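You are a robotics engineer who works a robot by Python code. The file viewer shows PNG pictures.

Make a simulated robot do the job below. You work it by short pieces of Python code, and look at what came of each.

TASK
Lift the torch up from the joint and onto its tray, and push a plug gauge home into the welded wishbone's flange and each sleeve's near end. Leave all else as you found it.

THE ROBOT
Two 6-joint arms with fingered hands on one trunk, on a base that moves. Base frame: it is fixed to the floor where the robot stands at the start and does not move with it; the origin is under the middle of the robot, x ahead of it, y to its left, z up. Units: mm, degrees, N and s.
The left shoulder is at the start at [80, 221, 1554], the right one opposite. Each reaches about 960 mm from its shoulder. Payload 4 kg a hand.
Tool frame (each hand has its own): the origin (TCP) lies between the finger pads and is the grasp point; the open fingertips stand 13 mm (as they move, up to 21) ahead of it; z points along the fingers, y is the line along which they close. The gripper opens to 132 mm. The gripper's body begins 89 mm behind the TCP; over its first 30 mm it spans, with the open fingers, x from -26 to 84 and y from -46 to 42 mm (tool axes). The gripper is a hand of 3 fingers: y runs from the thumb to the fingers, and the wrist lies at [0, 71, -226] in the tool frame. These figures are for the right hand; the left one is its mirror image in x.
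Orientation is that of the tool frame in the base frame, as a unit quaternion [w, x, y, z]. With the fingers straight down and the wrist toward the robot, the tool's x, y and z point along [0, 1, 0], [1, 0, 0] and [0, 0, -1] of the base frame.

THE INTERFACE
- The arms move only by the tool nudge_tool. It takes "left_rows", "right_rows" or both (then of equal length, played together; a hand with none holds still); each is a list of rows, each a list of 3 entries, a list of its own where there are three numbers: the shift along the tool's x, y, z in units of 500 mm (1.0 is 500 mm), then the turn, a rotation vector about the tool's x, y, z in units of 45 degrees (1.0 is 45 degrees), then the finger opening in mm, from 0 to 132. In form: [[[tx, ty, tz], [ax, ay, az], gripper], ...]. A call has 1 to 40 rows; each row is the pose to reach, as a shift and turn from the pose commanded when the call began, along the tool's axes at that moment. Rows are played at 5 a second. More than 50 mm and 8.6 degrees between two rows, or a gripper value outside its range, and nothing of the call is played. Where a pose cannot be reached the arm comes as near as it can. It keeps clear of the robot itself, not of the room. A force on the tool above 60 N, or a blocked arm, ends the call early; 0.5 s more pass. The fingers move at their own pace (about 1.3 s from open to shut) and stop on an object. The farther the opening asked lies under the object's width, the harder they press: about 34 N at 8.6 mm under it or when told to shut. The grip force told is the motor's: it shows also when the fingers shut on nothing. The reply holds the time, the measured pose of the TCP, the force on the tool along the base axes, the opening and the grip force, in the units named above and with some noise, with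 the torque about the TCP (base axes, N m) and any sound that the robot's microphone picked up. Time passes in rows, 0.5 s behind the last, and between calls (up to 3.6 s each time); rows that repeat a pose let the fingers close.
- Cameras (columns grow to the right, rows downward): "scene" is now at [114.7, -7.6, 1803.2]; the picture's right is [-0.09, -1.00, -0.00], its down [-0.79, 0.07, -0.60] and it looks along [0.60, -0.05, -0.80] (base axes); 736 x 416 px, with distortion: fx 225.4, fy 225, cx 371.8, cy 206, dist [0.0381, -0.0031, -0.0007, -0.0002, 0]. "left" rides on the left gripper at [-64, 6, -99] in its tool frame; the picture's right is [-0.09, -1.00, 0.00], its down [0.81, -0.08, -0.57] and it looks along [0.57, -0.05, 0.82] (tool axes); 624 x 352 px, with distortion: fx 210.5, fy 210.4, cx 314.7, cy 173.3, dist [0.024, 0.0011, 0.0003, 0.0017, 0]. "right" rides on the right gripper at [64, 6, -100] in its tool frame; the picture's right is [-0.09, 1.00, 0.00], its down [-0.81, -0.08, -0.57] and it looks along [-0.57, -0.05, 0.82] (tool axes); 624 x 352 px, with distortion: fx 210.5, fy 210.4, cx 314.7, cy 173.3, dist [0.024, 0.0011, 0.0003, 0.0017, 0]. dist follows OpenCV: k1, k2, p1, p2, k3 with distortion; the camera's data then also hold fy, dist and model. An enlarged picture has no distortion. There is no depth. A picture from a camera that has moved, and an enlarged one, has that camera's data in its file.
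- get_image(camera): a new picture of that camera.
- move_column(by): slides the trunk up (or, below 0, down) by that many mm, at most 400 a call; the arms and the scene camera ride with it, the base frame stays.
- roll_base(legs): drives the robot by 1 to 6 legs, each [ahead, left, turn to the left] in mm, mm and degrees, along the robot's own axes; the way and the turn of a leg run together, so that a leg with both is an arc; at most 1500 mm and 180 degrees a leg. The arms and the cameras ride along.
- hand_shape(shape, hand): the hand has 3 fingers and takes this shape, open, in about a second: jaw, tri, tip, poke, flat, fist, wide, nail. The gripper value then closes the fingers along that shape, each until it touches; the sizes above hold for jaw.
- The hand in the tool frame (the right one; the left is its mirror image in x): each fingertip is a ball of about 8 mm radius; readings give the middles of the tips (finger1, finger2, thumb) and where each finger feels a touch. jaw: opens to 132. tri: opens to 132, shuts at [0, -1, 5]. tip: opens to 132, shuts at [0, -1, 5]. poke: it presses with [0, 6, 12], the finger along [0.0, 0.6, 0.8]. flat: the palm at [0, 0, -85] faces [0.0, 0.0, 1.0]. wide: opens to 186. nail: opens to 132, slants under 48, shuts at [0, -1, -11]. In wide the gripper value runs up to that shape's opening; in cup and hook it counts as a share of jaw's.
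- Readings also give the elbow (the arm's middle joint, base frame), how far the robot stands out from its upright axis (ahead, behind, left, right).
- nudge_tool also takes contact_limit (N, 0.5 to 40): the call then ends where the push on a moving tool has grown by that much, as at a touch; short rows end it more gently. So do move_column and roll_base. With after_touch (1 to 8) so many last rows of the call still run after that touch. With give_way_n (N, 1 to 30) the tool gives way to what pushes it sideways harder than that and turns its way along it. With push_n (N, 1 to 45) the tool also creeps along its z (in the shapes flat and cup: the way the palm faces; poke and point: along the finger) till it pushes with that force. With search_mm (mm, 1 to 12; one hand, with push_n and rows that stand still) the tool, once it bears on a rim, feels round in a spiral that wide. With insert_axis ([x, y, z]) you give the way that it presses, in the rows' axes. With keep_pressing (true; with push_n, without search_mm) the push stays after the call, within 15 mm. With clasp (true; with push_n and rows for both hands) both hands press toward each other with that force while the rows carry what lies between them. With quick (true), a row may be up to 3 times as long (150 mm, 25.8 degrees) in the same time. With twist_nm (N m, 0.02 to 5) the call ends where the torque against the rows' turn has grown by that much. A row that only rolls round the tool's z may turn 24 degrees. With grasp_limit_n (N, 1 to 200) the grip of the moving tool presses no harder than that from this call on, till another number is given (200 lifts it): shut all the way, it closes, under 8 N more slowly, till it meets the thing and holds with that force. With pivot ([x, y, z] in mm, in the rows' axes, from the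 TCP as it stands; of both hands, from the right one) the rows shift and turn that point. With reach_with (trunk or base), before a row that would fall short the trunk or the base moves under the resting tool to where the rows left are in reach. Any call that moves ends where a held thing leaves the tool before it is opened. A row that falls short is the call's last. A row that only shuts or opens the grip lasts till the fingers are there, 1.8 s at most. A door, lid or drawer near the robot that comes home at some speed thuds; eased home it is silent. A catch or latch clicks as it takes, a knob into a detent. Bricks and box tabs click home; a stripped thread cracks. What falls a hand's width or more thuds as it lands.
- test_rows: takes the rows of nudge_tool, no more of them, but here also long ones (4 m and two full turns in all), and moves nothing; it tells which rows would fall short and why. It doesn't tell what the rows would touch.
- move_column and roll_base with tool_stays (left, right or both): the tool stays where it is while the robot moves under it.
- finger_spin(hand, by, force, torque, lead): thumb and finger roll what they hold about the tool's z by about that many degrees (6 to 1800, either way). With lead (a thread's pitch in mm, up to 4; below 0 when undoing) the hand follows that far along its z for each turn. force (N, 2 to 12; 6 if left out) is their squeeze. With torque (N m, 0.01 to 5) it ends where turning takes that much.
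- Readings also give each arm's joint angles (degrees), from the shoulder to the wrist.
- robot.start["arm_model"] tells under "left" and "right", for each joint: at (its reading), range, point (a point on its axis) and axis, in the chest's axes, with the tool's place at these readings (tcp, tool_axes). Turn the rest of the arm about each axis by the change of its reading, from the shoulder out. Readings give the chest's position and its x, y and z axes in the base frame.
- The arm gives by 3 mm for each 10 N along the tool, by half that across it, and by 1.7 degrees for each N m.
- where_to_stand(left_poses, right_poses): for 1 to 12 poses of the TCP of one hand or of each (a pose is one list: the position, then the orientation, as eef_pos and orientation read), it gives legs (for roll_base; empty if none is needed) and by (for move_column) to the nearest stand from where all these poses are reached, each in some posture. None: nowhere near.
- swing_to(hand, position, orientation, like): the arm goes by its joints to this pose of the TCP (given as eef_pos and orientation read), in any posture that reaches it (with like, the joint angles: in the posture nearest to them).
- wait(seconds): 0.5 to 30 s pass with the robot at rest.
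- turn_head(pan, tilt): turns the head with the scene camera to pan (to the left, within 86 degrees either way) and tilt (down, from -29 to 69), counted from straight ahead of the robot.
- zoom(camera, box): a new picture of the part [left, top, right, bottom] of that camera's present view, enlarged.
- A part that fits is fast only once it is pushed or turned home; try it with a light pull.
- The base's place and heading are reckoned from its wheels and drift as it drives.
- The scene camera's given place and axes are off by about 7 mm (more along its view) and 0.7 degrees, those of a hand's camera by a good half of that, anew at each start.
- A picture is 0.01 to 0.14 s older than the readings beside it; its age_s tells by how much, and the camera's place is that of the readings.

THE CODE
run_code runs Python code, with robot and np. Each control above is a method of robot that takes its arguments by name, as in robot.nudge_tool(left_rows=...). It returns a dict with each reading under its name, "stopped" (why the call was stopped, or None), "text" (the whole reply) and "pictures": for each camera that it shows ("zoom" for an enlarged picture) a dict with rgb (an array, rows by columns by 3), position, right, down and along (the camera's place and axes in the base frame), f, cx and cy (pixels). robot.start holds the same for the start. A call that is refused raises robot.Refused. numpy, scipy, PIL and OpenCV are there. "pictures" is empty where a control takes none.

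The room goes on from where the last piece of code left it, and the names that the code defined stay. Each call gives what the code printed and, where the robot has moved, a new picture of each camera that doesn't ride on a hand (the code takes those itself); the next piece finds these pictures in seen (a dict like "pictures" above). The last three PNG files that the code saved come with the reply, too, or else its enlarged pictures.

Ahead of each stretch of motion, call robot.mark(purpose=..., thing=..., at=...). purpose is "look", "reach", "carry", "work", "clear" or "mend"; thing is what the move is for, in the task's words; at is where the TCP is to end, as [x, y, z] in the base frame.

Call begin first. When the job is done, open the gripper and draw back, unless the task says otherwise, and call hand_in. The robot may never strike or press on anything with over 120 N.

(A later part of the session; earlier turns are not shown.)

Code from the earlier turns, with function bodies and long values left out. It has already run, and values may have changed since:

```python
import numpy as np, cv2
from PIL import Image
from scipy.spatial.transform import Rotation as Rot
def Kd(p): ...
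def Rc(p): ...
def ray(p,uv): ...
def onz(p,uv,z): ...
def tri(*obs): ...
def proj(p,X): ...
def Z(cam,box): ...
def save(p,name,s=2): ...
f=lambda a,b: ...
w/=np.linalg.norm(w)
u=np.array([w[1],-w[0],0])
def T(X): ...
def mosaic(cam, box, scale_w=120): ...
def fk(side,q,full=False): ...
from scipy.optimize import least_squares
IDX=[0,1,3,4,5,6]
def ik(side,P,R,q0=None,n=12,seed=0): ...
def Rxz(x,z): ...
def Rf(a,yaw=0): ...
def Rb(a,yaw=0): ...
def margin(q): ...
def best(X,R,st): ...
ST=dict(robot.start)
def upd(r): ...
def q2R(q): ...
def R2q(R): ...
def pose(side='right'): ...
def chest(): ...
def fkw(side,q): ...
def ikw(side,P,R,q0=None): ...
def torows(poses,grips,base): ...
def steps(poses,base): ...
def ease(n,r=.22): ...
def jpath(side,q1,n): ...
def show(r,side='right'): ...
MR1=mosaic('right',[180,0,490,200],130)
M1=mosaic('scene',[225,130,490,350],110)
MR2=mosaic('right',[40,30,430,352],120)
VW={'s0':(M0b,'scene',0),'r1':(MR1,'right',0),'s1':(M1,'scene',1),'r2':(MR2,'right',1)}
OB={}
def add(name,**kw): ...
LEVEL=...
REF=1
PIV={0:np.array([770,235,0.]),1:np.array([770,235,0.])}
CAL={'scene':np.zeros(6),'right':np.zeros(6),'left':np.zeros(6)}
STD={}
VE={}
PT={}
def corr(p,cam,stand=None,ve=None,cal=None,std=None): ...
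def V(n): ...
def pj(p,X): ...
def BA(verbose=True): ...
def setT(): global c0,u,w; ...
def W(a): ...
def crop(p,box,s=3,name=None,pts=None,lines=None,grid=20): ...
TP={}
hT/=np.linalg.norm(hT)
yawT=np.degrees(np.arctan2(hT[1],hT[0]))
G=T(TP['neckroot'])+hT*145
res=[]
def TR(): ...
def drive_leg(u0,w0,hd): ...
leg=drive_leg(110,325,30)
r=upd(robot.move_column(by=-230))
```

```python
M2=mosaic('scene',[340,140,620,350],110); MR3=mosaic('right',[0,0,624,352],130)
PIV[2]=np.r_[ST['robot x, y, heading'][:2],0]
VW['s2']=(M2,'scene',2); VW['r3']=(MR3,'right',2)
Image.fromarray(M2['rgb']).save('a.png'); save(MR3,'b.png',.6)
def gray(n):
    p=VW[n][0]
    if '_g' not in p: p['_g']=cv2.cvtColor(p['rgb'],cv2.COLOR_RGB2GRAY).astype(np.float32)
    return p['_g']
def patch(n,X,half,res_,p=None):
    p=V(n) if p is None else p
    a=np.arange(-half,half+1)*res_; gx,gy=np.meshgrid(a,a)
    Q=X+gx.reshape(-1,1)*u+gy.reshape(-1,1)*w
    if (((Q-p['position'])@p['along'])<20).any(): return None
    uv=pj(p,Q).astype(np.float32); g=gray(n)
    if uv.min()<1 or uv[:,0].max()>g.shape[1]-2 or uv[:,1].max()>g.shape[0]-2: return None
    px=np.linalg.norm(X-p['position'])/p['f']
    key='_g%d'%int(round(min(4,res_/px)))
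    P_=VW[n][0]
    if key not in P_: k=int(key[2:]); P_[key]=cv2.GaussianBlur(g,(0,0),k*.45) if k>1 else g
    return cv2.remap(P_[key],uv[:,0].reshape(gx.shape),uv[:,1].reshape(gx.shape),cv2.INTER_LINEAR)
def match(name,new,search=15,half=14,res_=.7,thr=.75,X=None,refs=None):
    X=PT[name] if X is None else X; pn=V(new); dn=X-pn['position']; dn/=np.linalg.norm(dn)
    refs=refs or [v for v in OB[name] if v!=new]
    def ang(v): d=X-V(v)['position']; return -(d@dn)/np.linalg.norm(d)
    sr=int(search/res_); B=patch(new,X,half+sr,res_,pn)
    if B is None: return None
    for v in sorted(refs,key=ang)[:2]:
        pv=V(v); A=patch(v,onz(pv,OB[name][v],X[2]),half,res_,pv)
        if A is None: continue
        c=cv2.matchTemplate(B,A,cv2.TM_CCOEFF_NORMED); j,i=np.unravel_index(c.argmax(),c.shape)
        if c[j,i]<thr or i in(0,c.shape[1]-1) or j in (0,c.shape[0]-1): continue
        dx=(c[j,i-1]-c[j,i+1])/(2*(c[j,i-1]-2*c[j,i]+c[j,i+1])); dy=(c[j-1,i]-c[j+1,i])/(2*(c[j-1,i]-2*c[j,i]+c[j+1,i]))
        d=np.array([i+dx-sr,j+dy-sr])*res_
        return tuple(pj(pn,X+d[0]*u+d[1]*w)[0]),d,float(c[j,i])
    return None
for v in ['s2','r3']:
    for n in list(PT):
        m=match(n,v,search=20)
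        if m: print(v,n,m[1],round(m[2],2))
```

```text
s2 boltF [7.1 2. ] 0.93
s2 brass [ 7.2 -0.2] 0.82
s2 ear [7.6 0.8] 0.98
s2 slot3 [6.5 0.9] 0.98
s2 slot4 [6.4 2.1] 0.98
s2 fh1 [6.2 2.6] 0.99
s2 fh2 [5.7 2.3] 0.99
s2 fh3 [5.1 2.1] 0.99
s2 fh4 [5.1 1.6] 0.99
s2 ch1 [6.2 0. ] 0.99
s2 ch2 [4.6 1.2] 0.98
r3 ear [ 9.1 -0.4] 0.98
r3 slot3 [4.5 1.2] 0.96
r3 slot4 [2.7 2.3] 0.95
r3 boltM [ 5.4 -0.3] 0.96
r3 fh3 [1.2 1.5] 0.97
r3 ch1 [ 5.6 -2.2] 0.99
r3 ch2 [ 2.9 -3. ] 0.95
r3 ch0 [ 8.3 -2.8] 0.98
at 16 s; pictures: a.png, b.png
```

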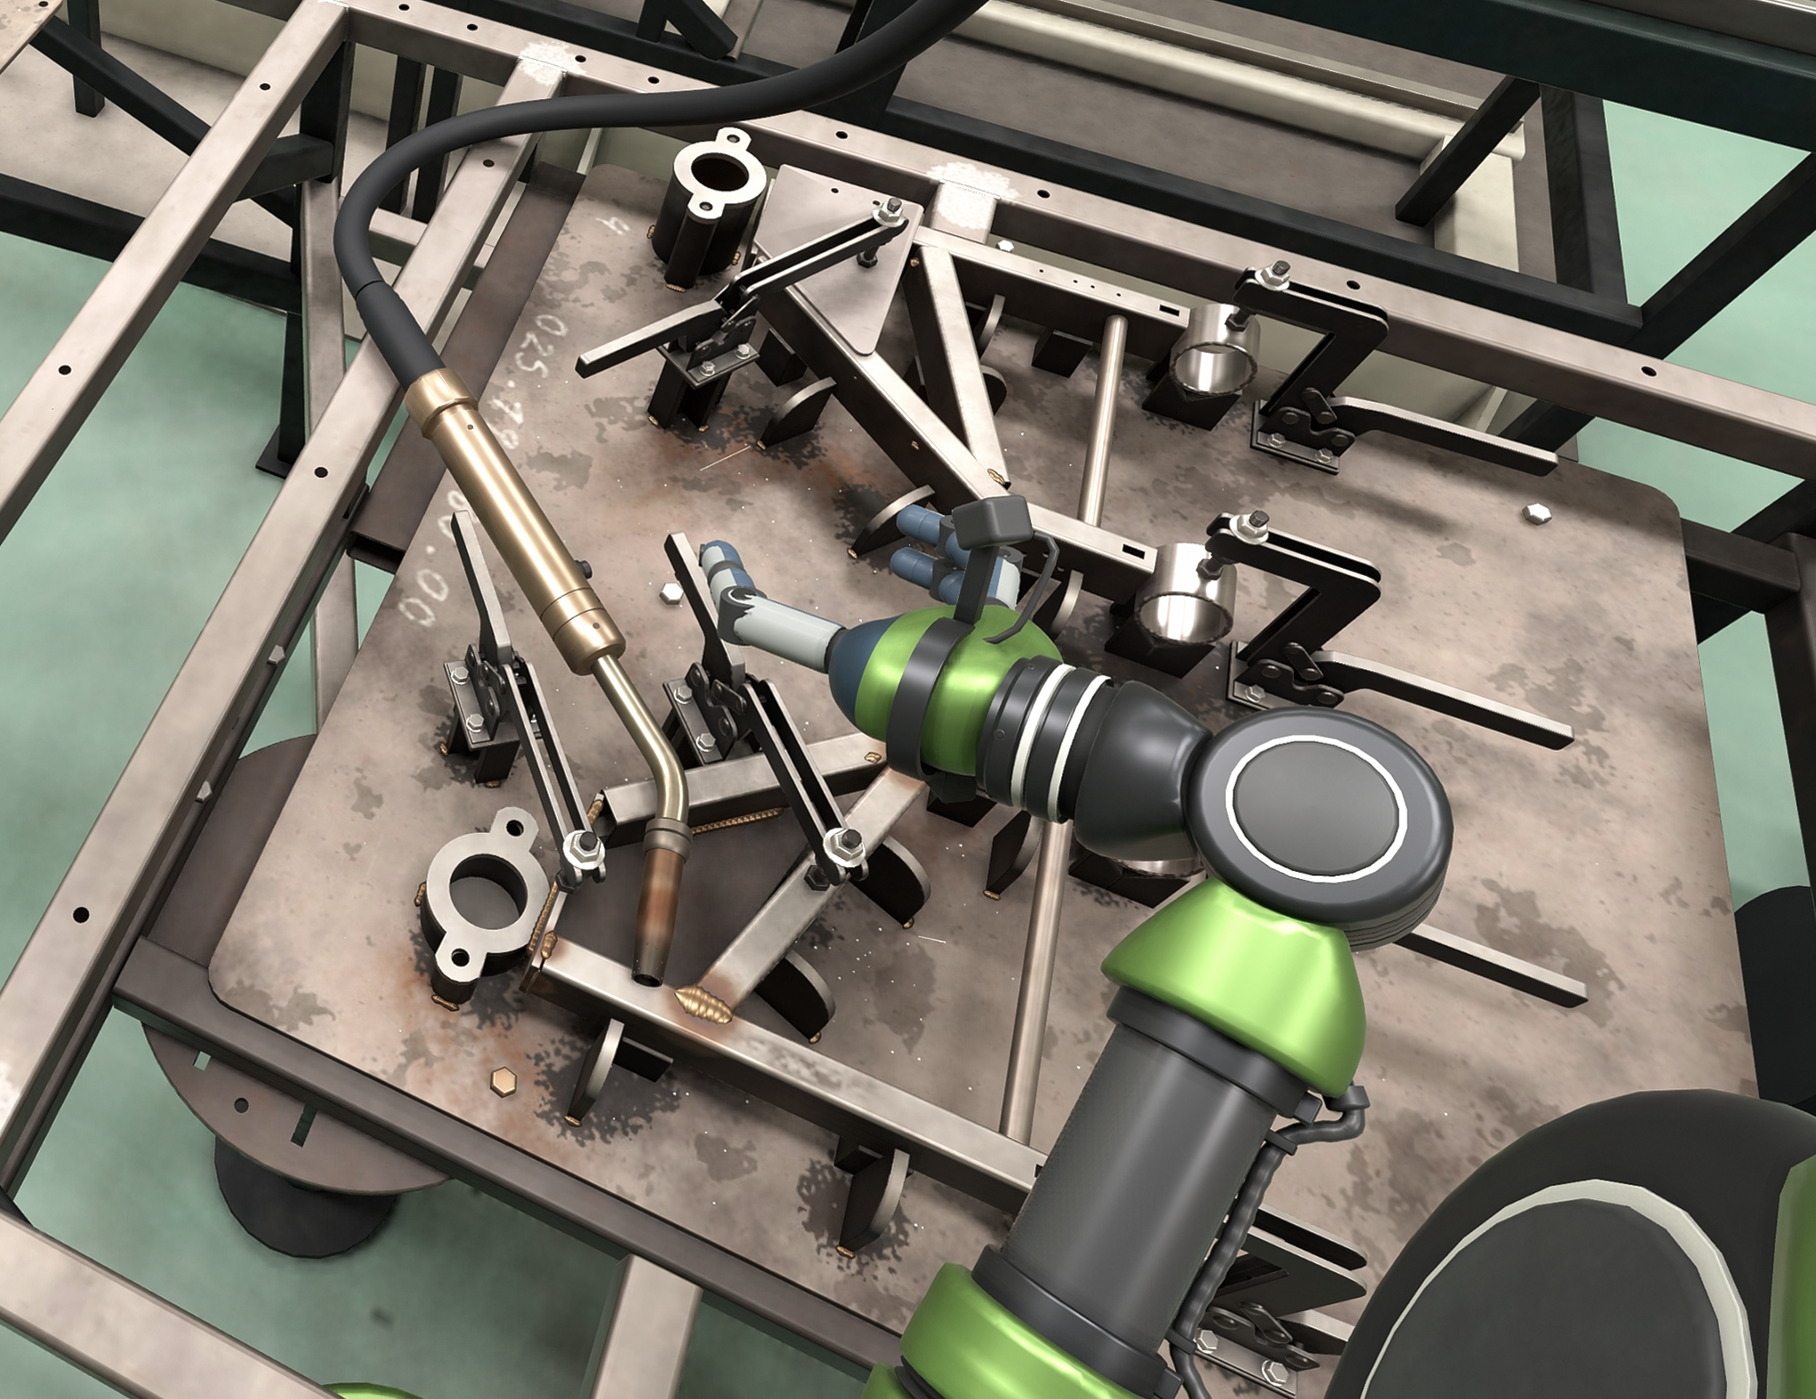

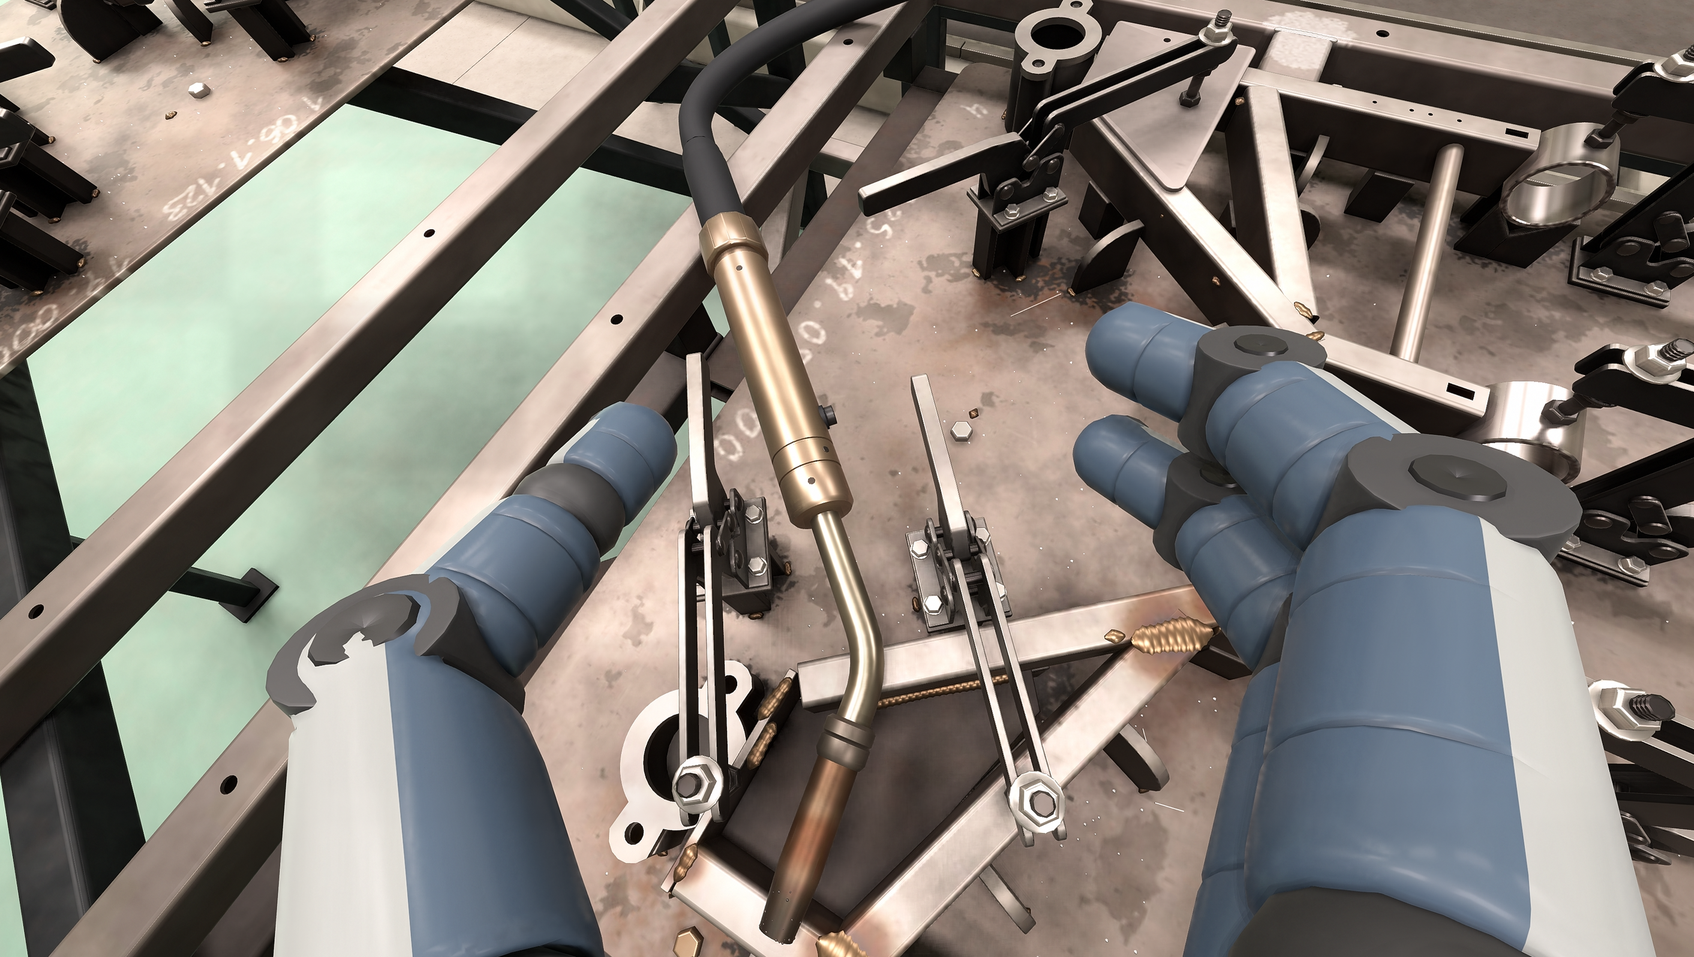

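```python
from scipy.sparse import lil_matrix
import time
def BA(verbose=True):
    names=[n for n in OB if len(OB[n])>=2 and not n.startswith('t_')]; vs=list(VW); cams=sorted({VW[v][1] for v in vs}); sts=sorted({VW[v][2] for v in vs}-{REF})
    X0=np.array([PT[n] if n in PT else tri(*[(V(v),uv) for v,uv in OB[n].items()])[0] for n in names])
    x0=np.r_[np.concatenate([CAL[c] for c in cams]),np.concatenate([STD.get(s_,np.zeros(3)) for s_ in sts]),np.concatenate([VE.get(v,np.zeros(6)) for v in vs]),X0.ravel()]
    byv={v:(np.array([i for i,n in enumerate(names) if v in OB[n]],int),np.array([OB[n][v] for n in names if v in OB[n]],float)) for v in vs}
    lev=[np.array([names.index(n) for n in g if n in names],int) for g in LEVEL]
    nc=6*len(cams)+3*len(sts)+6*len(vs)
    def unp(x):
        i=0;cal={};std={};ve={}
        for c in cams: cal[c]=x[i:i+6];i+=6
        for s_ in sts: std[s_]=x[i:i+3];i+=3
        for v in vs: ve[v]=x[i:i+6];i+=6
        return cal,std,ve,x[i:].reshape(-1,3)
    def res(x,det=False):
        cal,std,ve,X=unp(x);out=[];D={};own=[]
        for v in vs:
            idx,uv=byv[v]
            if len(idx):
                p=corr(*VW[v],ve[v],cal,std); e=pj(p,X[idx])-uv
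                d=np.linalg.norm(X[idx]-p['position'],axis=1); sg=np.hypot(.7,.25*p['f']/d)
                out.append((e/sg[:,None]).ravel()); D[v]=(idx,e/sg[:,None]); own.append(np.repeat(idx,2))
        no=sum(len(o) for o in out)
        for v in vs: out.append(ve[v]/np.array([.06,.06,.06,.5,.5,.5]))
        for c in cams: out.append(cal[c]/(np.array([.5,.5,.5,4,4,7]) if c=='scene' else np.array([.3,.3,.3,2.5,2.5,4])))
        for s_ in sts: out.append(std[s_]/np.array([15,15,1.]))
        return (D,np.concatenate(own),no) if det else np.concatenate(out)
    x=x0.copy(); _,own,no=res(x,True); npnt=len(names)
    Lv=[]
    for g in lev:
        for i in g:
            row=np.zeros(len(x)); row[nc+3*g+2]=-1/len(g); row[nc+3*i+2]+=1; Lv.append(row/.5)
    Lv=np.array(Lv)
    for it in range(8):
        r0=res(x); J=np.zeros((len(r0),len(x)))
        for j in range(nc): d=np.zeros(len(x)); d[j]=1e-4; J[:,j]=(res(x+d)-r0)/1e-4
        for k in range(3):
            d=np.zeros(len(x)); d[nc+k::3]=1e-4; J[np.arange(no),nc+3*own+k]=((res(x+d)-r0)/1e-4)[:no]
        wt=np.ones(len(r0)); wt[:no]=1/np.sqrt(1+(r0[:no]/(2 if it>1 else 30))**2)
        A=np.vstack([J*wt[:,None],Lv]); b=np.r_[r0*wt,Lv@x]
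        Hs=A.T@A+1e-6*np.eye(len(x)); dx=np.linalg.solve(Hs,-A.T@b); x+=dx
    cal,std,ve,X=unp(x); CAL.update(cal);STD.update(std);VE.update(ve);PT.update(dict(zip(names,X)))
    D,_,_=res(x,True); bad=[]
    for v,(idx,e) in D.items(): bad+=[(names[i],v) for i,a in zip(idx,e) if np.abs(a).max()>3.5]
    if verbose:
        sd=np.sqrt(np.diag(np.linalg.inv(Hs)))
        with np.printoptions(precision=2):
            print('cal',cal,'sd',sd[:6*len(cams)],'\nstand',std)
            print('; '.join('%s n=%d rms %.2f'%(v,len(idx),np.sqrt((e**2).mean())) for v,(idx,e) in D.items()),'bad',len(bad))
    for n,v in bad:
        OB[n].pop(v,None)
    for n in list(OB):
        if len(OB[n])<2: OB.pop(n); PT.pop(n,None)
def automatch(v,search=4,thr=.85,names=None):
    k=0
    for n in list(names or PT):
        if n not in OB or v in OB[n] or n.startswith(('t_','clamp','g3')): continue
        m=match(n,v,search=search,thr=thr)
        if m: OB[n][v]=m[0];k+=1
    return k
for n in ['t_holeU','t_holeL']: PT.pop(n,None)
for v in ['s2','r3']: print(automatch(v,20,.9))
BA()
# plate features
def newfeat(v,z,box,N=120,mind=25,tag='p'):
    p=V(v); g=gray(v); mask=np.zeros(g.shape,np.uint8)
    poly=pj(p,np.array([W((a,b,z)) for a,b in [(box[0],box[2]),(box[1],box[2]),(box[1],box[3]),(box[0],box[3])]])).astype(np.int32); cv2.fillPoly(mask,[poly],255)
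    dark=cv2.erode((cv2.GaussianBlur(g,(0,0),1)>55).astype(np.uint8),np.ones((21,21))); bright=cv2.erode((g<235).astype(np.uint8),np.ones((15,15)))
    cs=cv2.goodFeaturesToTrack(cv2.GaussianBlur(g,(0,0),1.2),N,.002,mind,mask=mask*dark*bright,blockSize=9)[:,0]; k=0
    for c in cs:
        X=onz(p,c,z); n='%s%s_%d'%(tag,v,len(OB)); OB[n]={v:tuple(c)}
        for v2 in VW:
            if v2!=v:
                m=match(n,v2,search=4,thr=.85,X=X,refs=[v])
                if m: OB[n][v2]=m[0]
        if len(OB[n])<3: OB.pop(n)
        else: PT[n]=X;k+=1
    return k
t0=time.time(); print(newfeat('s1',651,(465,1250,-330,480),N=300),time.time()-t0)
BA();BA(); print(time.time()-t0)
zs=np.array([PT[n][2] for n in PT if n.startswith('ps1')]); print(np.percentile(zs,[10,50,90]))
```

```text
10
8
cal {'right': array([-0.03, -0.55, -0.07,  1.64,  1.44, -0.7 ]), 'scene': array([ 0.1 ,  0.42, -0.15, -5.16, -3.44,  3.16])} sd [0.06 0.11 0.21 2.17 2.15 3.48 0.06 0.15 0.19 2.5  2.39 4.06] 
stand {0: array([-15.59,  -0.52,  -0.49]), 2: array([ 0.21,  8.34, -0.06])}
s0 n=28 rms 1.08; r1 n=18 rms 1.27; s1 n=28 rms 0.72; r2 n=19 rms 0.61; s2 n=10 rms 0.34; r3 n=8 rms 0.40 bad 3
90 3.162903070449829
cal {'right': array([-0.02, -0.57, -0.06,  1.73,  1.38, -0.58]), 'scene': array([ 0.11,  0.41, -0.14, -5.38, -3.29,  2.61])} sd [0.06 0.11 0.21 2.16 2.15 3.47 0.06 0.15 0.19 2.46 2.37 3.95] 
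stand {0: array([-16.08,  -0.81,  -0.49]), 2: array([ 0.83,  8.45, -0.06])}
s0 n=99 rms 0.49; r1 n=17 rms 0.93; s1 n=117 rms 0.25; r2 n=83 rms 0.30; s2 n=47 rms 0.20; r3 n=27 rms 0.24 bad 0
cal {'right': array([-0.02, -0.57, -0.06,  1.73,  1.38, -0.58]), 'scene': array([ 0.11,  0.41, -0.14, -5.38, -3.29,  2.61])} sd [0.06 0.11 0.21 2.16 2.15 3.47 0.06 0.15 0.19 2.46 2.37 3.95] 
stand {0: array([-16.08,  -0.81,  -0.49]), 2: array([ 0.83,  8.45, -0.06])}
s0 n=99 rms 0.49; r1 n=17 rms 0.93; s1 n=117 rms 0.25; r2 n=83 rms 0.30; s2 n=47 rms 0.20; r3 n=27 rms 0.24 bad 0
4.0532143115997314
[643.7 644.  644.4]
at 16 s; pictures: none, as the robot has not moved
```

```python
setT()
def sil_pts(p,A,B,r,ts):
    d=(B-A)/np.linalg.norm(B-A); out=[]
    for t in ts:
        C=A+(B-A)*t; o=p['position']-C; o=o-d*(o@d); D=np.linalg.norm(o); o/=D; n=np.cross(d,o)
        for sg in(1,-1): out.append((C+r*(o*r/D+sg*n*np.sqrt(1-(r/D)**2)),sg*n))
    return out
def edge_search(v,X,n,rng=3.,pol=0):
    p=V(v); ss=np.linspace(-rng,rng,61); uv=pj(p,X+ss[:,None]*n).astype(np.float32); img=VW[v][0]['rgb']
    if uv.min()<2 or uv[:,0].max()>img.shape[1]-3 or uv[:,1].max()>img.shape[0]-3: return None
    from scipy.ndimage import map_coordinates,gaussian_filter1d
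    pr=np.array([map_coordinates(img[...,c],[uv[:,1],uv[:,0]],order=1,output=float) for c in range(3)])
    pxs=np.linalg.norm(uv[-1]-uv[0])/60
    g=gaussian_filter1d(pr,max(.8,.7/pxs),axis=1,order=1); g=np.abs(g).sum(0) if pol==0 else (pol*g).sum(0)
    i=int(g.argmax())
    return (uv[i].astype(float),g[i]/pxs) if 0<i<60 else None
def fitcyl(views,A,B,r,ts,rng=3.):
    for it in range(3):
        obs=[]
        for v in views:
            for X,n in sil_pts(V(v),A,B,r,ts):
                e=edge_search(v,X,n,rng)
                if e and e[1]>10: obs.append(ray(V(v),e[0]))
        O=np.array([o[0] for o in obs]);Dv=np.array([o[1] for o in obs]); d=(B-A)/np.linalg.norm(B-A)
        e1=np.cross(d,[.3,.2,1]) if abs(d[2])<.7 else np.cross(d,[1,0,0]); e1/=np.linalg.norm(e1); e2=np.cross(d,e1)
        def f_(x):
            a=A+x[0]*e1+x[1]*e2;b=B+x[2]*e1+x[3]*e2; n=np.cross(Dv,b-a); n/=np.linalg.norm(n,axis=1)[:,None]
            return np.abs(((O-a)*n).sum(1))-x[4]
        s_=least_squares(f_,[0,0,0,0,r],loss='cauchy',f_scale=.3); x=s_.x
        A=A+x[0]*e1+x[1]*e2;B=B+x[2]*e1+x[3]*e2;r=x[4]; rng=max(1.2,rng*.6)
    return A,B,r,np.median(np.abs(s_.fun)),len(obs)
def retri(o): return tri(*[(V(v),uv) for v,uv in o.items()])
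hu=retri(dict(s1=(272,601),r2=(144,579),s2=(470,427),r3=(739/.6,267/.6))); hl=retri(dict(s1=(408,711),r2=(255,721),s2=(596,625),r3=(811/.6,481/.6)))
lev=retri(dict(s0=(487,502),s1=(276,673),r2=(103,671),s2=(461,511),r3=(694/.6,354/.6))); nr=retri(dict(s1=(427,735),r2=(293,748),s2=(604,662),r3=(825/.6,515/.6)))
print(T(hu[0]),hu[1],T(hl[0]),hl[1],T(lev[0]),lev[1],T(nr[0]),nr[1])
A,B,rad,e,n=fitcyl(['s1','r2','s2','r3','s0'],hl[0]-[0,0,18],hu[0]-[0,0,18],18,np.linspace(.3,.95,14),4); print(T(A),T(B),rad,e,n)
hT=(B-A)/np.linalg.norm(B-A); F0=A+hT*((nr[0]-A)@hT); nT=np.cross([0,0,1],hT); nT/=np.linalg.norm(nT)
print('lever end along/across/up',(lev[0]-F0)@hT,(lev[0]-F0)@nT,(lev[0]-F0)[2],'slope',np.degrees(np.arcsin(hT[2])))
for k,o in {'knob':dict(s1=(396,673),r2=(286,668),s2=(585,568),r3=(828/.6,413/.6)),'nozzle':dict(s0=(488,691),s1=(509,945),r2=(310,1043),s2=(647,978)),'rearring':dict(s1=(247,590),r2=(150,568),s2=(440,403),r3=(733/.6,243/.6))}.items():
    X,e=retri(o); print(k,(X-F0)@hT,(X-F0)@nT,(X-F0)[2],e)
for n in ['hole1','ch1','trayboltN','slot1','ear']: print(n,T(PT[n]))
```

```text
table heading -42.24632495167136
[858.6 492.7 758.7] [0.4, 0.5, 0.3, 0.8] [745.1 368.8 757.2] [0.6, 0.3, 0.4, 0.6] [782.5 473.2 767.9] [1.0, 0.6, 0.7, 0.3, 0.4] [733.8 356.9 739.8] [1.7, 0.6, 0.7, 1.6]
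[744.7 369.2 738.5] [858.3 493.  739.1] 19.360068419152096 0.13572858278643807 129
lever end along/across/up 118.69339812178274 42.47223757833113 29.44603610901936 slope 0.1940752565390632
knob 64.48587583738347 -23.32923675035676 0.3128386591031358 [1.8, 1.1, 1.9, 1.5]
nozzle -180.07173154226217 78.91627539130789 -0.2840680003794205 [0.4, 0.2, 0.4, 0.6]
rearring 224.1254288977512 0.6418258470082804 2.3432898098834585 [1.2, 2.8, 1.3, 3.3]
hole1 [282.9 -20.8 723.3]
ch1 [803.4 578.1 723.1]
trayboltN [ 516.6 -439.8  728.9]
slot1 [550.7  61.5 727.3]
ear [537.8 373.6 690.8]
at 16 s; pictures: none, as the robot has not moved
```

```python
from scipy.spatial.transform import Slerp
CUR=2
def _S(): s_=STD.get(CUR,np.zeros(3)) if CUR!=REF else np.zeros(3); return Rot.from_euler('z',s_[2],degrees=True).as_matrix(),np.array([s_[0],s_[1],0])
def toO(P,R): Rz,t=_S(); return Rz.T@(P-PIV[CUR]-t)+PIV[CUR],Rz.T@R
def toW(P,R): Rz,t=_S(); return Rz@(P-PIV[CUR])+PIV[CUR]+t,Rz@R
def poseT(): P,R=toW(*pose()); return T(P),TR().T@R
def fromT(X,R): return toO(W(X),TR()@R)
CMD=None
def base(): return CMD if CMD is not None else pose()
def path(vias,v=40.,wv=6.5,rnd=30.,b=None,nmin=2,r=.25):
    # vias: list of (P,R) in odometry frame; corners rounded; v mm/row, wv deg/row at most
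    b=base() if b is None else b; ps=[b]+list(vias)
    seg=[max(np.linalg.norm(q[0]-p[0]),np.degrees(Rot.from_matrix(p[1].T@q[1]).magnitude())*v/wv,1e-3) for p,q in zip(ps,ps[1:])]
    S_=np.r_[0,np.cumsum(seg)]; Pm=np.array([p[0] for p in ps]); rv=np.array([Rot.from_matrix(p[1]@b[1].T).as_rotvec() for p in ps]); Y=np.c_[Pm,rv]
    def lin(s_): return np.array([np.interp(s_,S_,Y[:,k]) for k in range(6)]).T
    def at(s_):
        h=min(rnd,s_,S_[-1]-s_); y=lin(s_+np.linspace(-h,h,21)).mean(0); return y[:3],Rot.from_rotvec(y[3:]).as_matrix()@b[1]
    for n in range(nmin,200):
        e=ease(n,r)
        if np.diff(np.r_[0,e]).max()*S_[-1]<=v: break
    return [at(s_*S_[-1]) for s_ in e]
def check(poses):
    q=np.array(ST['right_joint angles']); worst=(1e9,None); em=0
    for P,R in poses:
        q,e=ikw('right',P,R,q0=q); em=max(em,e)
        if margin(q)<worst[0]: worst=(margin(q),q[IDX])
    print('rows',len(poses),'steps',np.round(steps(poses,base()),1),'ik err %.1f'%em,'min margin %.0f'%worst[0],worst[1],'last',q[IDX]); return em
def play(poses,grip,test=True,**kw):
    global CMD
    rows=torows(poses,grip,base())
    if test:
        t=robot.test_rows(right_rows=rows)['text']
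        if 'every row is in reach' not in t: print(t); raise RuntimeError('not in reach')
    r=upd(robot.nudge_tool(right_rows=rows,**kw))
    CMD=poses[-1] if r['stopped'] is None and not any(k in kw for k in('push_n','give_way_n','search_mm')) else None
    rep(r); return r
def rep(r):
    X,R=poseT(); Rz,_=_S(); f_=TR().T@Rz@np.array(r['right_force']); m_=TR().T@Rz@np.array(r['right_ft_torque'])
    print('t',r['t'],'stop',r['stopped'],'| T',X,'F',f_,'M',np.round(m_,2).tolist(),'w',r['right_width'],'gf',r['right_grip_force'],'q',np.array(r['right_joint angles'])[IDX])
    ex={k:r[k] for k in r if k not in robot.start and 'allow' not in k}
    if ex: print('   ',ex)
def mark(p,th,Po): robot.mark(purpose=p,thing=th,at=[float(a) for a in Po])
yawT=np.degrees(np.arctan2(hT@w,hT@u)); G=T(F0+hT*143); print(yawT,G)
pre=fromT(G+[0,0,95],Rf(8,yawT)); gr=fromT(G,Rf(8,yawT))
ps=path([pre]); check(ps); check(ps+path([gr],b=pre))
```

```text
47.47331449700752 [830.3 462.4 739. ]
rows 11 steps [28.8  6.1] ik err 0.0 min margin 8 [  13.9   25.6   82.7   44.7 -106.9   69.7] last [   9.9   41.1   53.2   40.  -104.5   67.4]
rows 14 steps [39.3  6.1] ik err 0.0 min margin 7 [  9.9  48.9  22.1  38.6 -86.4  52.6] last [  9.9  48.9  22.1  38.6 -86.4  52.6]
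at 16 s; pictures: none, as the robot has not moved
```

```python
mark('reach','torch',gr[0])
r=play(ps,np.linspace(79,72,len(ps)))
def newview(name,cam='right',box=None,sw=130,search=6):
    box=box or ([0,0,624,352] if cam!='scene' else [200,100,620,400])
    M=mosaic(cam,box,sw); VW[name]=(M,cam,CUR); k=automatch(name,search,.88); print(name,'matched',k); return M
M=newview('r4'); save(M,'a.png',.55)
M=newview('s3','scene',[340,140,620,350],110)
BA(); print('new',newfeat('r4',PT['boltM'][2]-5.5,(465,1250,-330,500),N=150,mind=50)); BA()
for n in ['hole1','ch1','trayboltN','slot1','ear']: print(n,T(PT[n]))
```

```text
t 18.7 stop None | T [831.9 463.8 832.3] F [0.  0.  0.3] M [0.0, 0.03, -0.01] w 71.6 gf 0.0 q [  10.1   40.    55.6   40.2 -105.2   67.9]
r4 matched 9
s3 matched 59
cal {'right': array([ 0.01, -0.45,  0.21,  1.94,  0.88,  4.32]), 'scene': array([ 0.12,  0.57,  0.11, -7.9 , -3.97,  6.98])} sd [0.05 0.05 0.1  2.12 0.95 1.44 0.06 0.07 0.09 2.15 1.37 3.09] 
stand {0: array([-17.75,  -0.11,  -0.5 ]), 2: array([ 3.22,  5.32, -0.08])}
s0 n=99 rms 0.50; r1 n=17 rms 0.93; s1 n=117 rms 0.27; r2 n=83 rms 0.31; s2 n=47 rms 0.17; r3 n=27 rms 0.31; r4 n=9 rms 0.25; s3 n=59 rms 0.17 bad 0
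new 27
cal {'right': array([ 0.01, -0.45,  0.22,  1.92,  0.88,  4.67]), 'scene': array([ 0.1 ,  0.59,  0.12, -8.04, -4.31,  7.92])} sd [0.05 0.05 0.09 2.12 0.93 1.38 0.05 0.06 0.08 2.14 1.31 2.94] 
stand {0: array([-17.44,  -0.19,  -0.5 ]), 2: array([ 3.03,  5.01, -0.09])}
s0 n=112 rms 0.49; r1 n=26 rms 0.78; s1 n=140 rms 0.26; r2 n=97 rms 0.32; s2 n=69 rms 0.17; r3 n=43 rms 0.30; r4 n=36 rms 0.19; s3 n=75 rms 0.16 bad 1
hole1 [287.1 -19.1 718.3]
ch1 [811.6 577.7 718.2]
trayboltN [ 518.8 -440.   723.8]
slot1 [555.3  61.5 722.6]
ear [544.7 374.7 685.5]
at 19 s; pictures: scene, a.png
```

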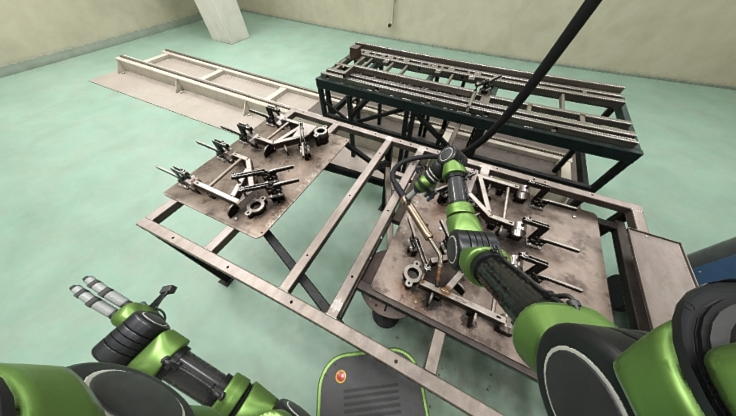

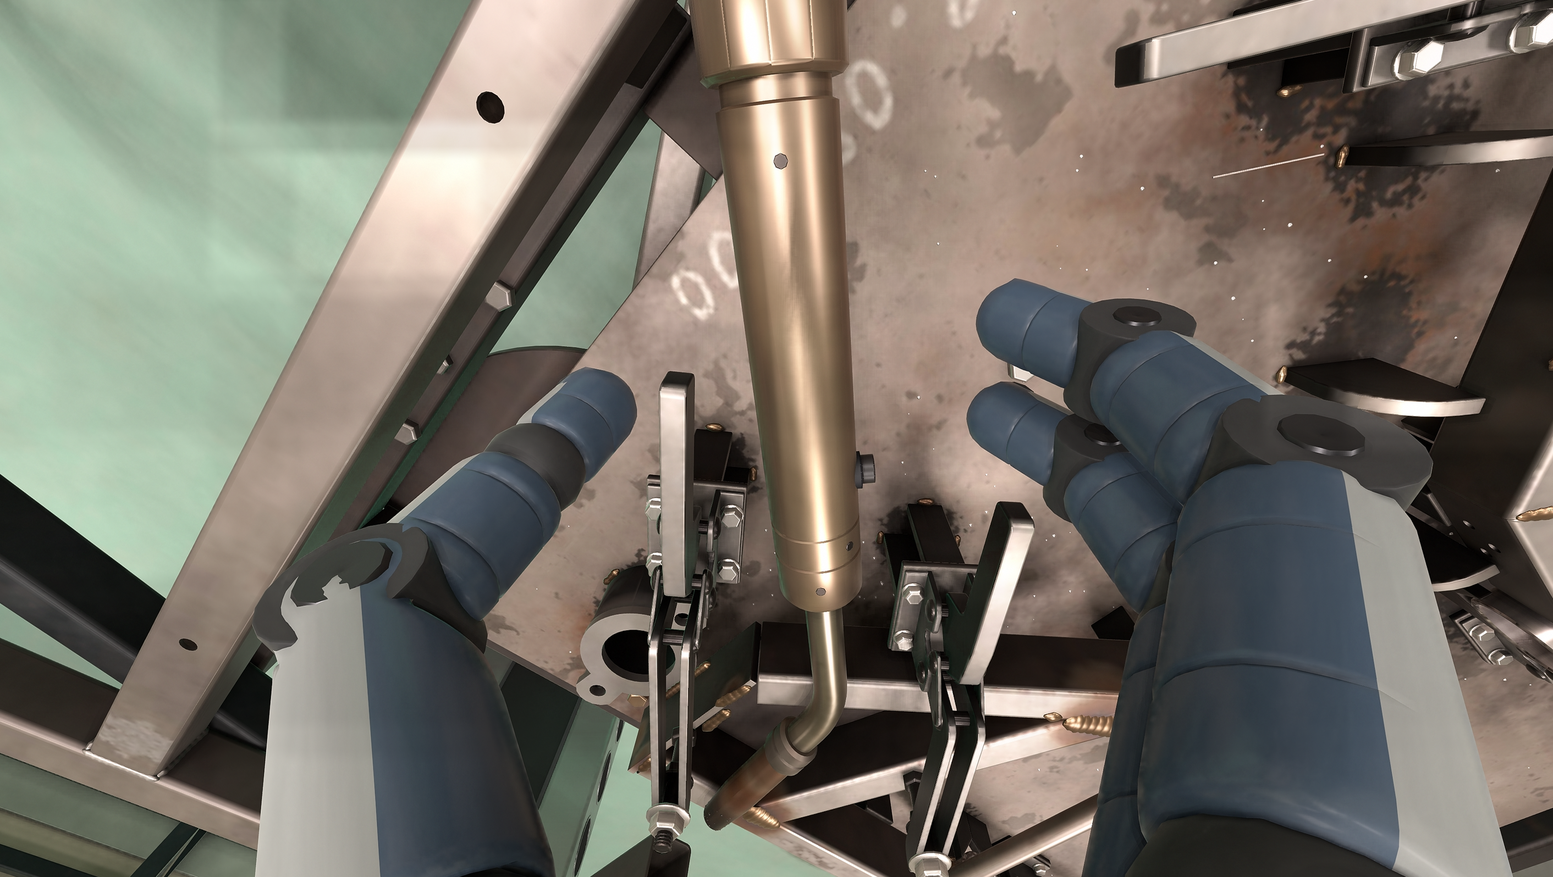

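```python
def fit_tip(p,c,rpx,angs):
    from scipy.ndimage import map_coordinates,gaussian_filter1d
    img=p['rgb'].astype(float); blue=img[...,2]-img[...,0]; pts=[]
    for a in np.radians(angs):
        ss=np.linspace(.75,1.25,120)*rpx; xs=c[0]+ss*np.cos(a); ys=c[1]+ss*np.sin(a)
        pr=-map_coordinates(blue,[ys,xs],order=1)+.5*map_coordinates(img.mean(2),[ys,xs],order=1); g=gaussian_filter1d(pr,3,order=1); i=g.argmax(); pts.append((xs[i],ys[i]))
    pts=np.array(pts); D=np.c_[(pts-[p['cx'],p['cy']])/p['f'],np.ones(len(pts))]; D/=np.linalg.norm(D,axis=1)[:,None]
    def f_(x): d=np.array([x[0],x[1],1]); d/=np.linalg.norm(d); return (np.arccos(D@d)-x[2])*p['f']
    s_=least_squares(f_,[(c[0]-p['cx'])/p['f'],(c[1]-p['cy'])/p['f'],rpx/p['f']*.9],loss='cauchy',f_scale=1)
    return s_.x,np.median(np.abs(s_.fun)),pts
p=VW['r4'][0]; Pt,Rt=pose(); tips=np.array(ST['right_fingertips']); print(tips)
allp=[]
for c,rp,angs,tp_ in [((600/.55,402/.55),35/.55,np.arange(-100,20,4),tips[2]),((1013/.55,317/.55),37/.55,np.arange(150,270,4),tips[0]),((1003/.55,417/.55),35/.55,np.arange(140,265,4),tips[1])]:
    x,e,pts=fit_tip(p,c,rp,angs); allp+=list(pts)
    pc=corr(p,'right',REF); Xc=(Pt+Rt@tp_-pc['position'])@Rc(pc); d=np.array([x[0],x[1],1])
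    print('err px %.2f'%e,'pred cam',Xc,'obs at same depth',d*Xc[2],'radius %.2f'%(np.sin(x[2])*np.linalg.norm(Xc)))
crop(p,(900,450,2050,900),1.3,'a.png',pts=allp,grid=100)
```

```text
[[ 11.9  43.8   5. ]
 [-11.7  44.4   5.1]
 [  0.4 -45.6   3.8]]
err px 0.23 pred cam [-46.9  -5.3 119.6] obs at same depth [-41.3  -5.  119.6] radius 8.80
err px 0.22 pred cam [ 40.9 -22.5 108.4] obs at same depth [ 44.5 -21.7 108.4] radius 7.49
err px 0.28 pred cam [ 43.9  -3.4 122. ] obs at same depth [ 47.3  -3.1 122. ] radius 7.82
at 19 s; pictures: a.png
```

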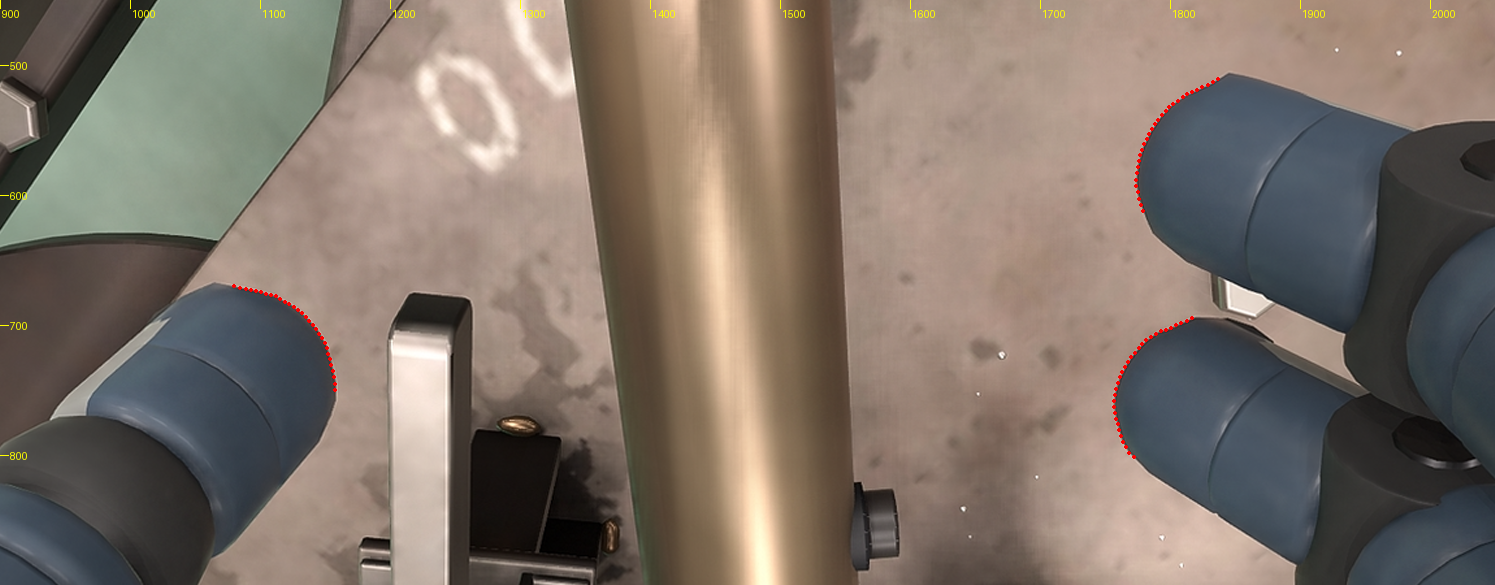

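```python
TIPOBS=[]
for c,rp,angs,tp_ in [((600/.55,402/.55),35/.55,np.arange(-100,20,4),[0,-45.3,3.9]),((1013/.55,317/.55),37/.55,np.arange(150,270,4),[12,44.1,5.1]),((1003/.55,417/.55),35/.55,np.arange(140,265,4),[-12,44.1,5.1])]:
    x,e,pts=fit_tip(p,c,rp,angs); TIPOBS.append((np.array(tp_,float),x[:2]))
# nominal camera pose in the tool frame
U_,_,Vt_=np.linalg.svd(Rc(p)); CAMR=Rt.T@(U_@Vt_); CAMP=Rt.T@(p['position']-Pt); print(CAMP,np.round(CAMR,3).tolist())
def tipres(cal):
    e=cal['right']; o=CAMP+CAMR@e[3:]; R=CAMR@Rot.from_rotvec(np.radians(e[:3])).as_matrix(); out=[]
    for tp_,d in TIPOBS:
        Xc=(tp_-o)@R; out+=list((Xc[:2]-d*Xc[2])/.7)
    return np.array(out)
import inspect
src='''
def BA(verbose=True):
    names=[n for n in OB if len(OB[n])>=2 and not n.startswith('t_')]; vs=list(VW); cams=sorted({VW[v][1] for v in vs}); sts=sorted({VW[v][2] for v in vs}-{REF})
    X0=np.array([PT[n] if n in PT else tri(*[(V(v),uv) for v,uv in OB[n].items()])[0] for n in names])
    x=np.r_[np.concatenate([CAL[c] for c in cams]),np.concatenate([STD.get(s_,np.zeros(3)) for s_ in sts]),np.concatenate([VE.get(v,np.zeros(6)) for v in vs]),X0.ravel()]
    byv={v:(np.array([i for i,n in enumerate(names) if v in OB[n]],int),np.array([OB[n][v] for n in names if v in OB[n]],float)) for v in vs}
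    lev=[np.array([names.index(n) for n in g if n in names],int) for g in LEVEL]
    nc=6*len(cams)+3*len(sts)+6*len(vs)
    def unp(x):
        i=0;cal={};std={};ve={}
        for c in cams: cal[c]=x[i:i+6];i+=6
        for s_ in sts: std[s_]=x[i:i+3];i+=3
        for v in vs: ve[v]=x[i:i+6];i+=6
        return cal,std,ve,x[i:].reshape(-1,3)
    def res(x,det=False):
        cal,std,ve,X=unp(x);out=[];D={};own=[]
        for v in vs:
            idx,uv=byv[v]
            if len(idx):
                p=corr(*VW[v],ve[v],cal,std); e=pj(p,X[idx])-uv
                d=np.linalg.norm(X[idx]-p['position'],axis=1); sg=np.hypot(.7,.25*p['f']/d)
                out.append((e/sg[:,None]).ravel()); D[v]=(idx,e/sg[:,None]); own.append(np.repeat(idx,2))
        no=sum(len(o) for o in out)
        for v in vs: out.append(ve[v]/np.array([.08,.08,.08,.6,.6,.6]))
        for c in cams: out.append(cal[c]/(np.array([.5,.5,.5,4,4,7]) if c=='scene' else np.array([.3,.3,.3,2.5,2.5,4])))
        for s_ in sts: out.append(std[s_]/np.array([15,15,1.]))
        out.append(tipres(cal))
        return (D,np.concatenate(own),no) if det else np.concatenate(out)
    _,own,no=res(x,True)
    Lv=[]
    for g in lev:
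        for i in g:
            row=np.zeros(len(x)); row[nc+3*g+2]=-1/len(g); row[nc+3*i+2]+=1; Lv.append(row/.5)
    Lv=np.array(Lv)
    for it in range(6):
        r0=res(x); J=np.zeros((len(r0),len(x)))
        for j in range(nc): d=np.zeros(len(x)); d[j]=1e-4; J[:,j]=(res(x+d)-r0)/1e-4
        for k in range(3):
            d=np.zeros(len(x)); d[nc+k::3]=1e-4; J[np.arange(no),nc+3*own+k]=((res(x+d)-r0)/1e-4)[:no]
        wt=np.ones(len(r0)); wt[:no]=1/np.sqrt(1+(r0[:no]/(1.5 if it>1 else 30))**2)
        A=np.vstack([J*wt[:,None],Lv]); b=np.r_[r0*wt,Lv@x]
        Hs=A.T@A+1e-6*np.eye(len(x)); dx=np.linalg.solve(Hs,-A.T@b); x=x+dx
    cal,std,ve,X=unp(x); CAL.update(cal);STD.update(std);VE.update(ve);PT.update(dict(zip(names,X)))
    D,_,_=res(x,True); bad=[]
    for v,(idx,e) in D.items(): bad+=[(names[i],v) for i,a in zip(idx,e) if np.abs(a).max()>3]
    if verbose:
        sd=np.sqrt(np.diag(np.linalg.inv(Hs)))
        with np.printoptions(precision=2):
            print('cal',cal,'sd',sd[:6*len(cams)],'\\nstand',std,'tips',tipres(cal)*.7)
            print('; '.join('%s n=%d rms %.2f'%(v,len(idx),np.sqrt((e**2).mean())) for v,(idx,e) in D.items()),'bad',len(bad))
            print({v:ve[v] for v in vs[-3:]})
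    for n,v in bad: OB[n].pop(v,None)
    for n in list(OB):
        if len(OB[n])<2: OB.pop(n); PT.pop(n,None)
'''
exec(src); BA(); setT()
for n in ['hole1','ch1','trayboltN','slot1','ear']: print(n,T(PT[n]))
hu=retri(dict(s1=(272,601),r2=(144,579),s2=(470,427),r3=(739/.6,267/.6),r4=(781/.55,161/.55))); hl=retri(dict(s1=(408,711),r2=(255,721),s2=(596,625),r3=(811/.6,481/.6),r4=(821/.55,591/.55)))
lev=retri(dict(s0=(487,502),s1=(276,673),r2=(103,671),s2=(461,511),r3=(694/.6,354/.6),r4=(673/.55,391/.55))); nr=retri(dict(s1=(427,735),r2=(293,748),s2=(604,662),r3=(825/.6,515/.6)))
print(hu[1],hl[1],lev[1])
A,B,rad,e,n=fitcyl(['s1','r2','s2','r3','s0','r4'],hl[0]-[0,0,19],hu[0]-[0,0,19],19.4,np.linspace(.3,.95,14),3); print(T(A),T(B),rad,e,n)
hT=(B-A)/np.linalg.norm(B-A); F0=A+hT*((nr[0]-A)@hT); nT=np.cross([0,0,1],hT); nT/=np.linalg.norm(nT)
print('lever end',(lev[0]-F0)@hT,(lev[0]-F0)@nT,(lev[0]-F0)[2])
yawT=np.degrees(np.arctan2(hT@w,hT@u)); G=T(F0+hT*143); print(yawT,G,poseT()[0])
gr=fromT(G+[0,0,-1],Rf(8,yawT)); ps=path([gr],v=25); check(ps)
```

```text
[  63.4    6.4 -100.1] [[-0.093, -0.814, -0.573], [0.996, -0.076, -0.054], [0.001, -0.576, 0.818]]
cal {'right': array([ 0.01, -0.46,  0.17, -2.17,  0.76,  2.89]), 'scene': array([  0.11,   0.55,   0.09, -11.73,  -4.55,   5.03])} sd [0.06 0.05 0.1  0.44 0.4  0.86 0.06 0.07 0.09 1.14 1.07 2.17] 
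stand {0: array([-15.12,  -1.21,  -0.5 ]), 2: array([ 5.38,  5.17, -0.08])} tips [-0.34  0.05  0.18 -0.4  -0.27  0.18]
s0 n=111 rms 0.43; r1 n=26 rms 0.80; s1 n=140 rms 0.25; r2 n=97 rms 0.32; s2 n=69 rms 0.17; r3 n=43 rms 0.31; r4 n=36 rms 0.19; s3 n=75 rms 0.16 bad 2
{'r3': array([ 0.  , -0.01, -0.02,  0.21, -0.34,  0.14]), 'r4': array([ 0.  ,  0.05, -0.  , -0.07,  0.26,  0.04]), 's3': array([ 0.  ,  0.01,  0.02, -0.14,  0.05, -0.03])}
table heading -42.53598888866399
hole1 [286.3 -13.5 719.7]
ch1 [807.9 587.2 719.7]
trayboltN [ 520.8 -433.4  725.1]
slot1 [554.4  68.9 724. ]
ear [541.9 382.4 686.9]
[0.5, 0.5, 0.3, 0.7, 0.1] [0.8, 0.2, 0.5, 0.5, 0.2] [1.0, 0.7, 0.6, 0.4, 0.3, 0.2]
[749.4 377.9 734.7] [863.  502.1 735.9] 19.432592847499553 0.07183179737025469 151
lever end 119.30379301643268 42.64159485148239 29.723174974186463
47.55235470251005 [834.7 471.1 735.6] [835.2 468.3 832.3]
rows 5 steps [24.7  0. ] ik err 0.0 min margin 5 [  9.7  49.5  20.4  38.8 -85.3  52.2] last [  9.7  49.5  20.4  38.8 -85.3  52.2]
at 19 s; pictures: none, as the robot has not moved
```

```python
ps=path([gr],v=22)
mark('reach','torch',gr[0])
r=play(ps+[gr],[70]*len(ps)+[70])
print(r['right_fingertips'])
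if r['stopped'] is None and np.linalg.norm(r['right_force'])<4:
    r=play([gr,gr],[20,20],test=False); print(r['text'])
pic=robot.get_image(camera='right')['pictures']['right']; save(pic,'a.png',2)
```

```text
t 21.4 stop None | T [835.7 470.8 733.6] F [ 1.2 -0.1  0.5] M [-0.01, -0.01, 0.0] w 70.5 gf 0.0 q [  9.8  47.3  25.1  38.7 -87.   53.4]
[[12.2, 42.8, 4.8], [-11.8, 43.7, 4.7], [0.4, -44.3, 4.2]]
t 23.0 stop None | T [835.2 471.1 729.7] F [-0.8  0.6 -4.1] M [-0.01, -0.01, -0.01] w 34.2 gf 34.2 q [  9.8  47.2  24.8  38.7 -86.7  53.2]
    {'left_mean force': [0.03, 0.01, 0.02], 'right_mean force': [0.17, 0.53, -0.55], 'right_touch': [[11.6, 19.9, 2.1], [-10.6, 18.3, 2.2], [-0.2, -16.8, -0.7]]}
t: 23.0
left_eef_pos: [1537.1, 929.1, 963.4]
left_orientation: [0.26, 0.293, 0.69, 0.608]
left_force: [-0.8, -0.2, -0.3]
left_mean force: [0.03, 0.01, 0.02]
left_ft_torque: [0.0, 0.01, -0.02]
left_width: 132.0
left_grip_force: 0.1
left_shape: jaw
left_fingertips: [[-11.9, 74.2, 5.6], [11.7, 73.5, 4.7], [-0.7, -74.6, 3.8]]
left_joint angles: [55.4, -14.8, 0.0, 130.0, 0.4, -72.3, -0.1]
left_elbow: [1139.9, 555.1, 949.0]
right_eef_pos: [1700.8, 13.3, 729.7]
right_orientation: [-0.003, 0.997, 0.044, 0.071]
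right_force: [-0.2, 1.0, -4.1]
right_mean force: [0.17, 0.53, -0.55]
right_ft_torque: [-0.01, 0.0, -0.01]
right_width: 34.2
right_grip_force: 34.2
right_shape: jaw
right_fingertips: [[12.0, 25.5, 4.7], [-12.1, 23.2, 3.9], [0.3, -21.5, 1.5]]
right_touch: [[11.6, 19.9, 2.1], [-10.6, 18.3, 2.2], [-0.2, -16.8, -0.7]]
right_joint angles: [9.8, 47.2, 0.0, 24.8, 38.7, -86.7, 53.2]
right_elbow: [1382.1, 54.6, 1096.0]
right joints allow a turn about the tool's z of: [100.0, 0.0]
trunk travel left (down, up): [-577.0, 263.0]
robot x, y, heading: [1061.9, 396.0, -11.3]
stands out: [773.0, 290.0, 646.0, 387.0]
chest position: [1068.2, 394.0, 1324.3]
chest axes: [[0.9803, -0.1974, -0.0035], [0.1975, 0.9803, 0.0003], [0.0033, -0.001, 1.0]]
head pan, tilt: [-5.0, 52.6]
at 23 s; pictures: scene, a.png
```

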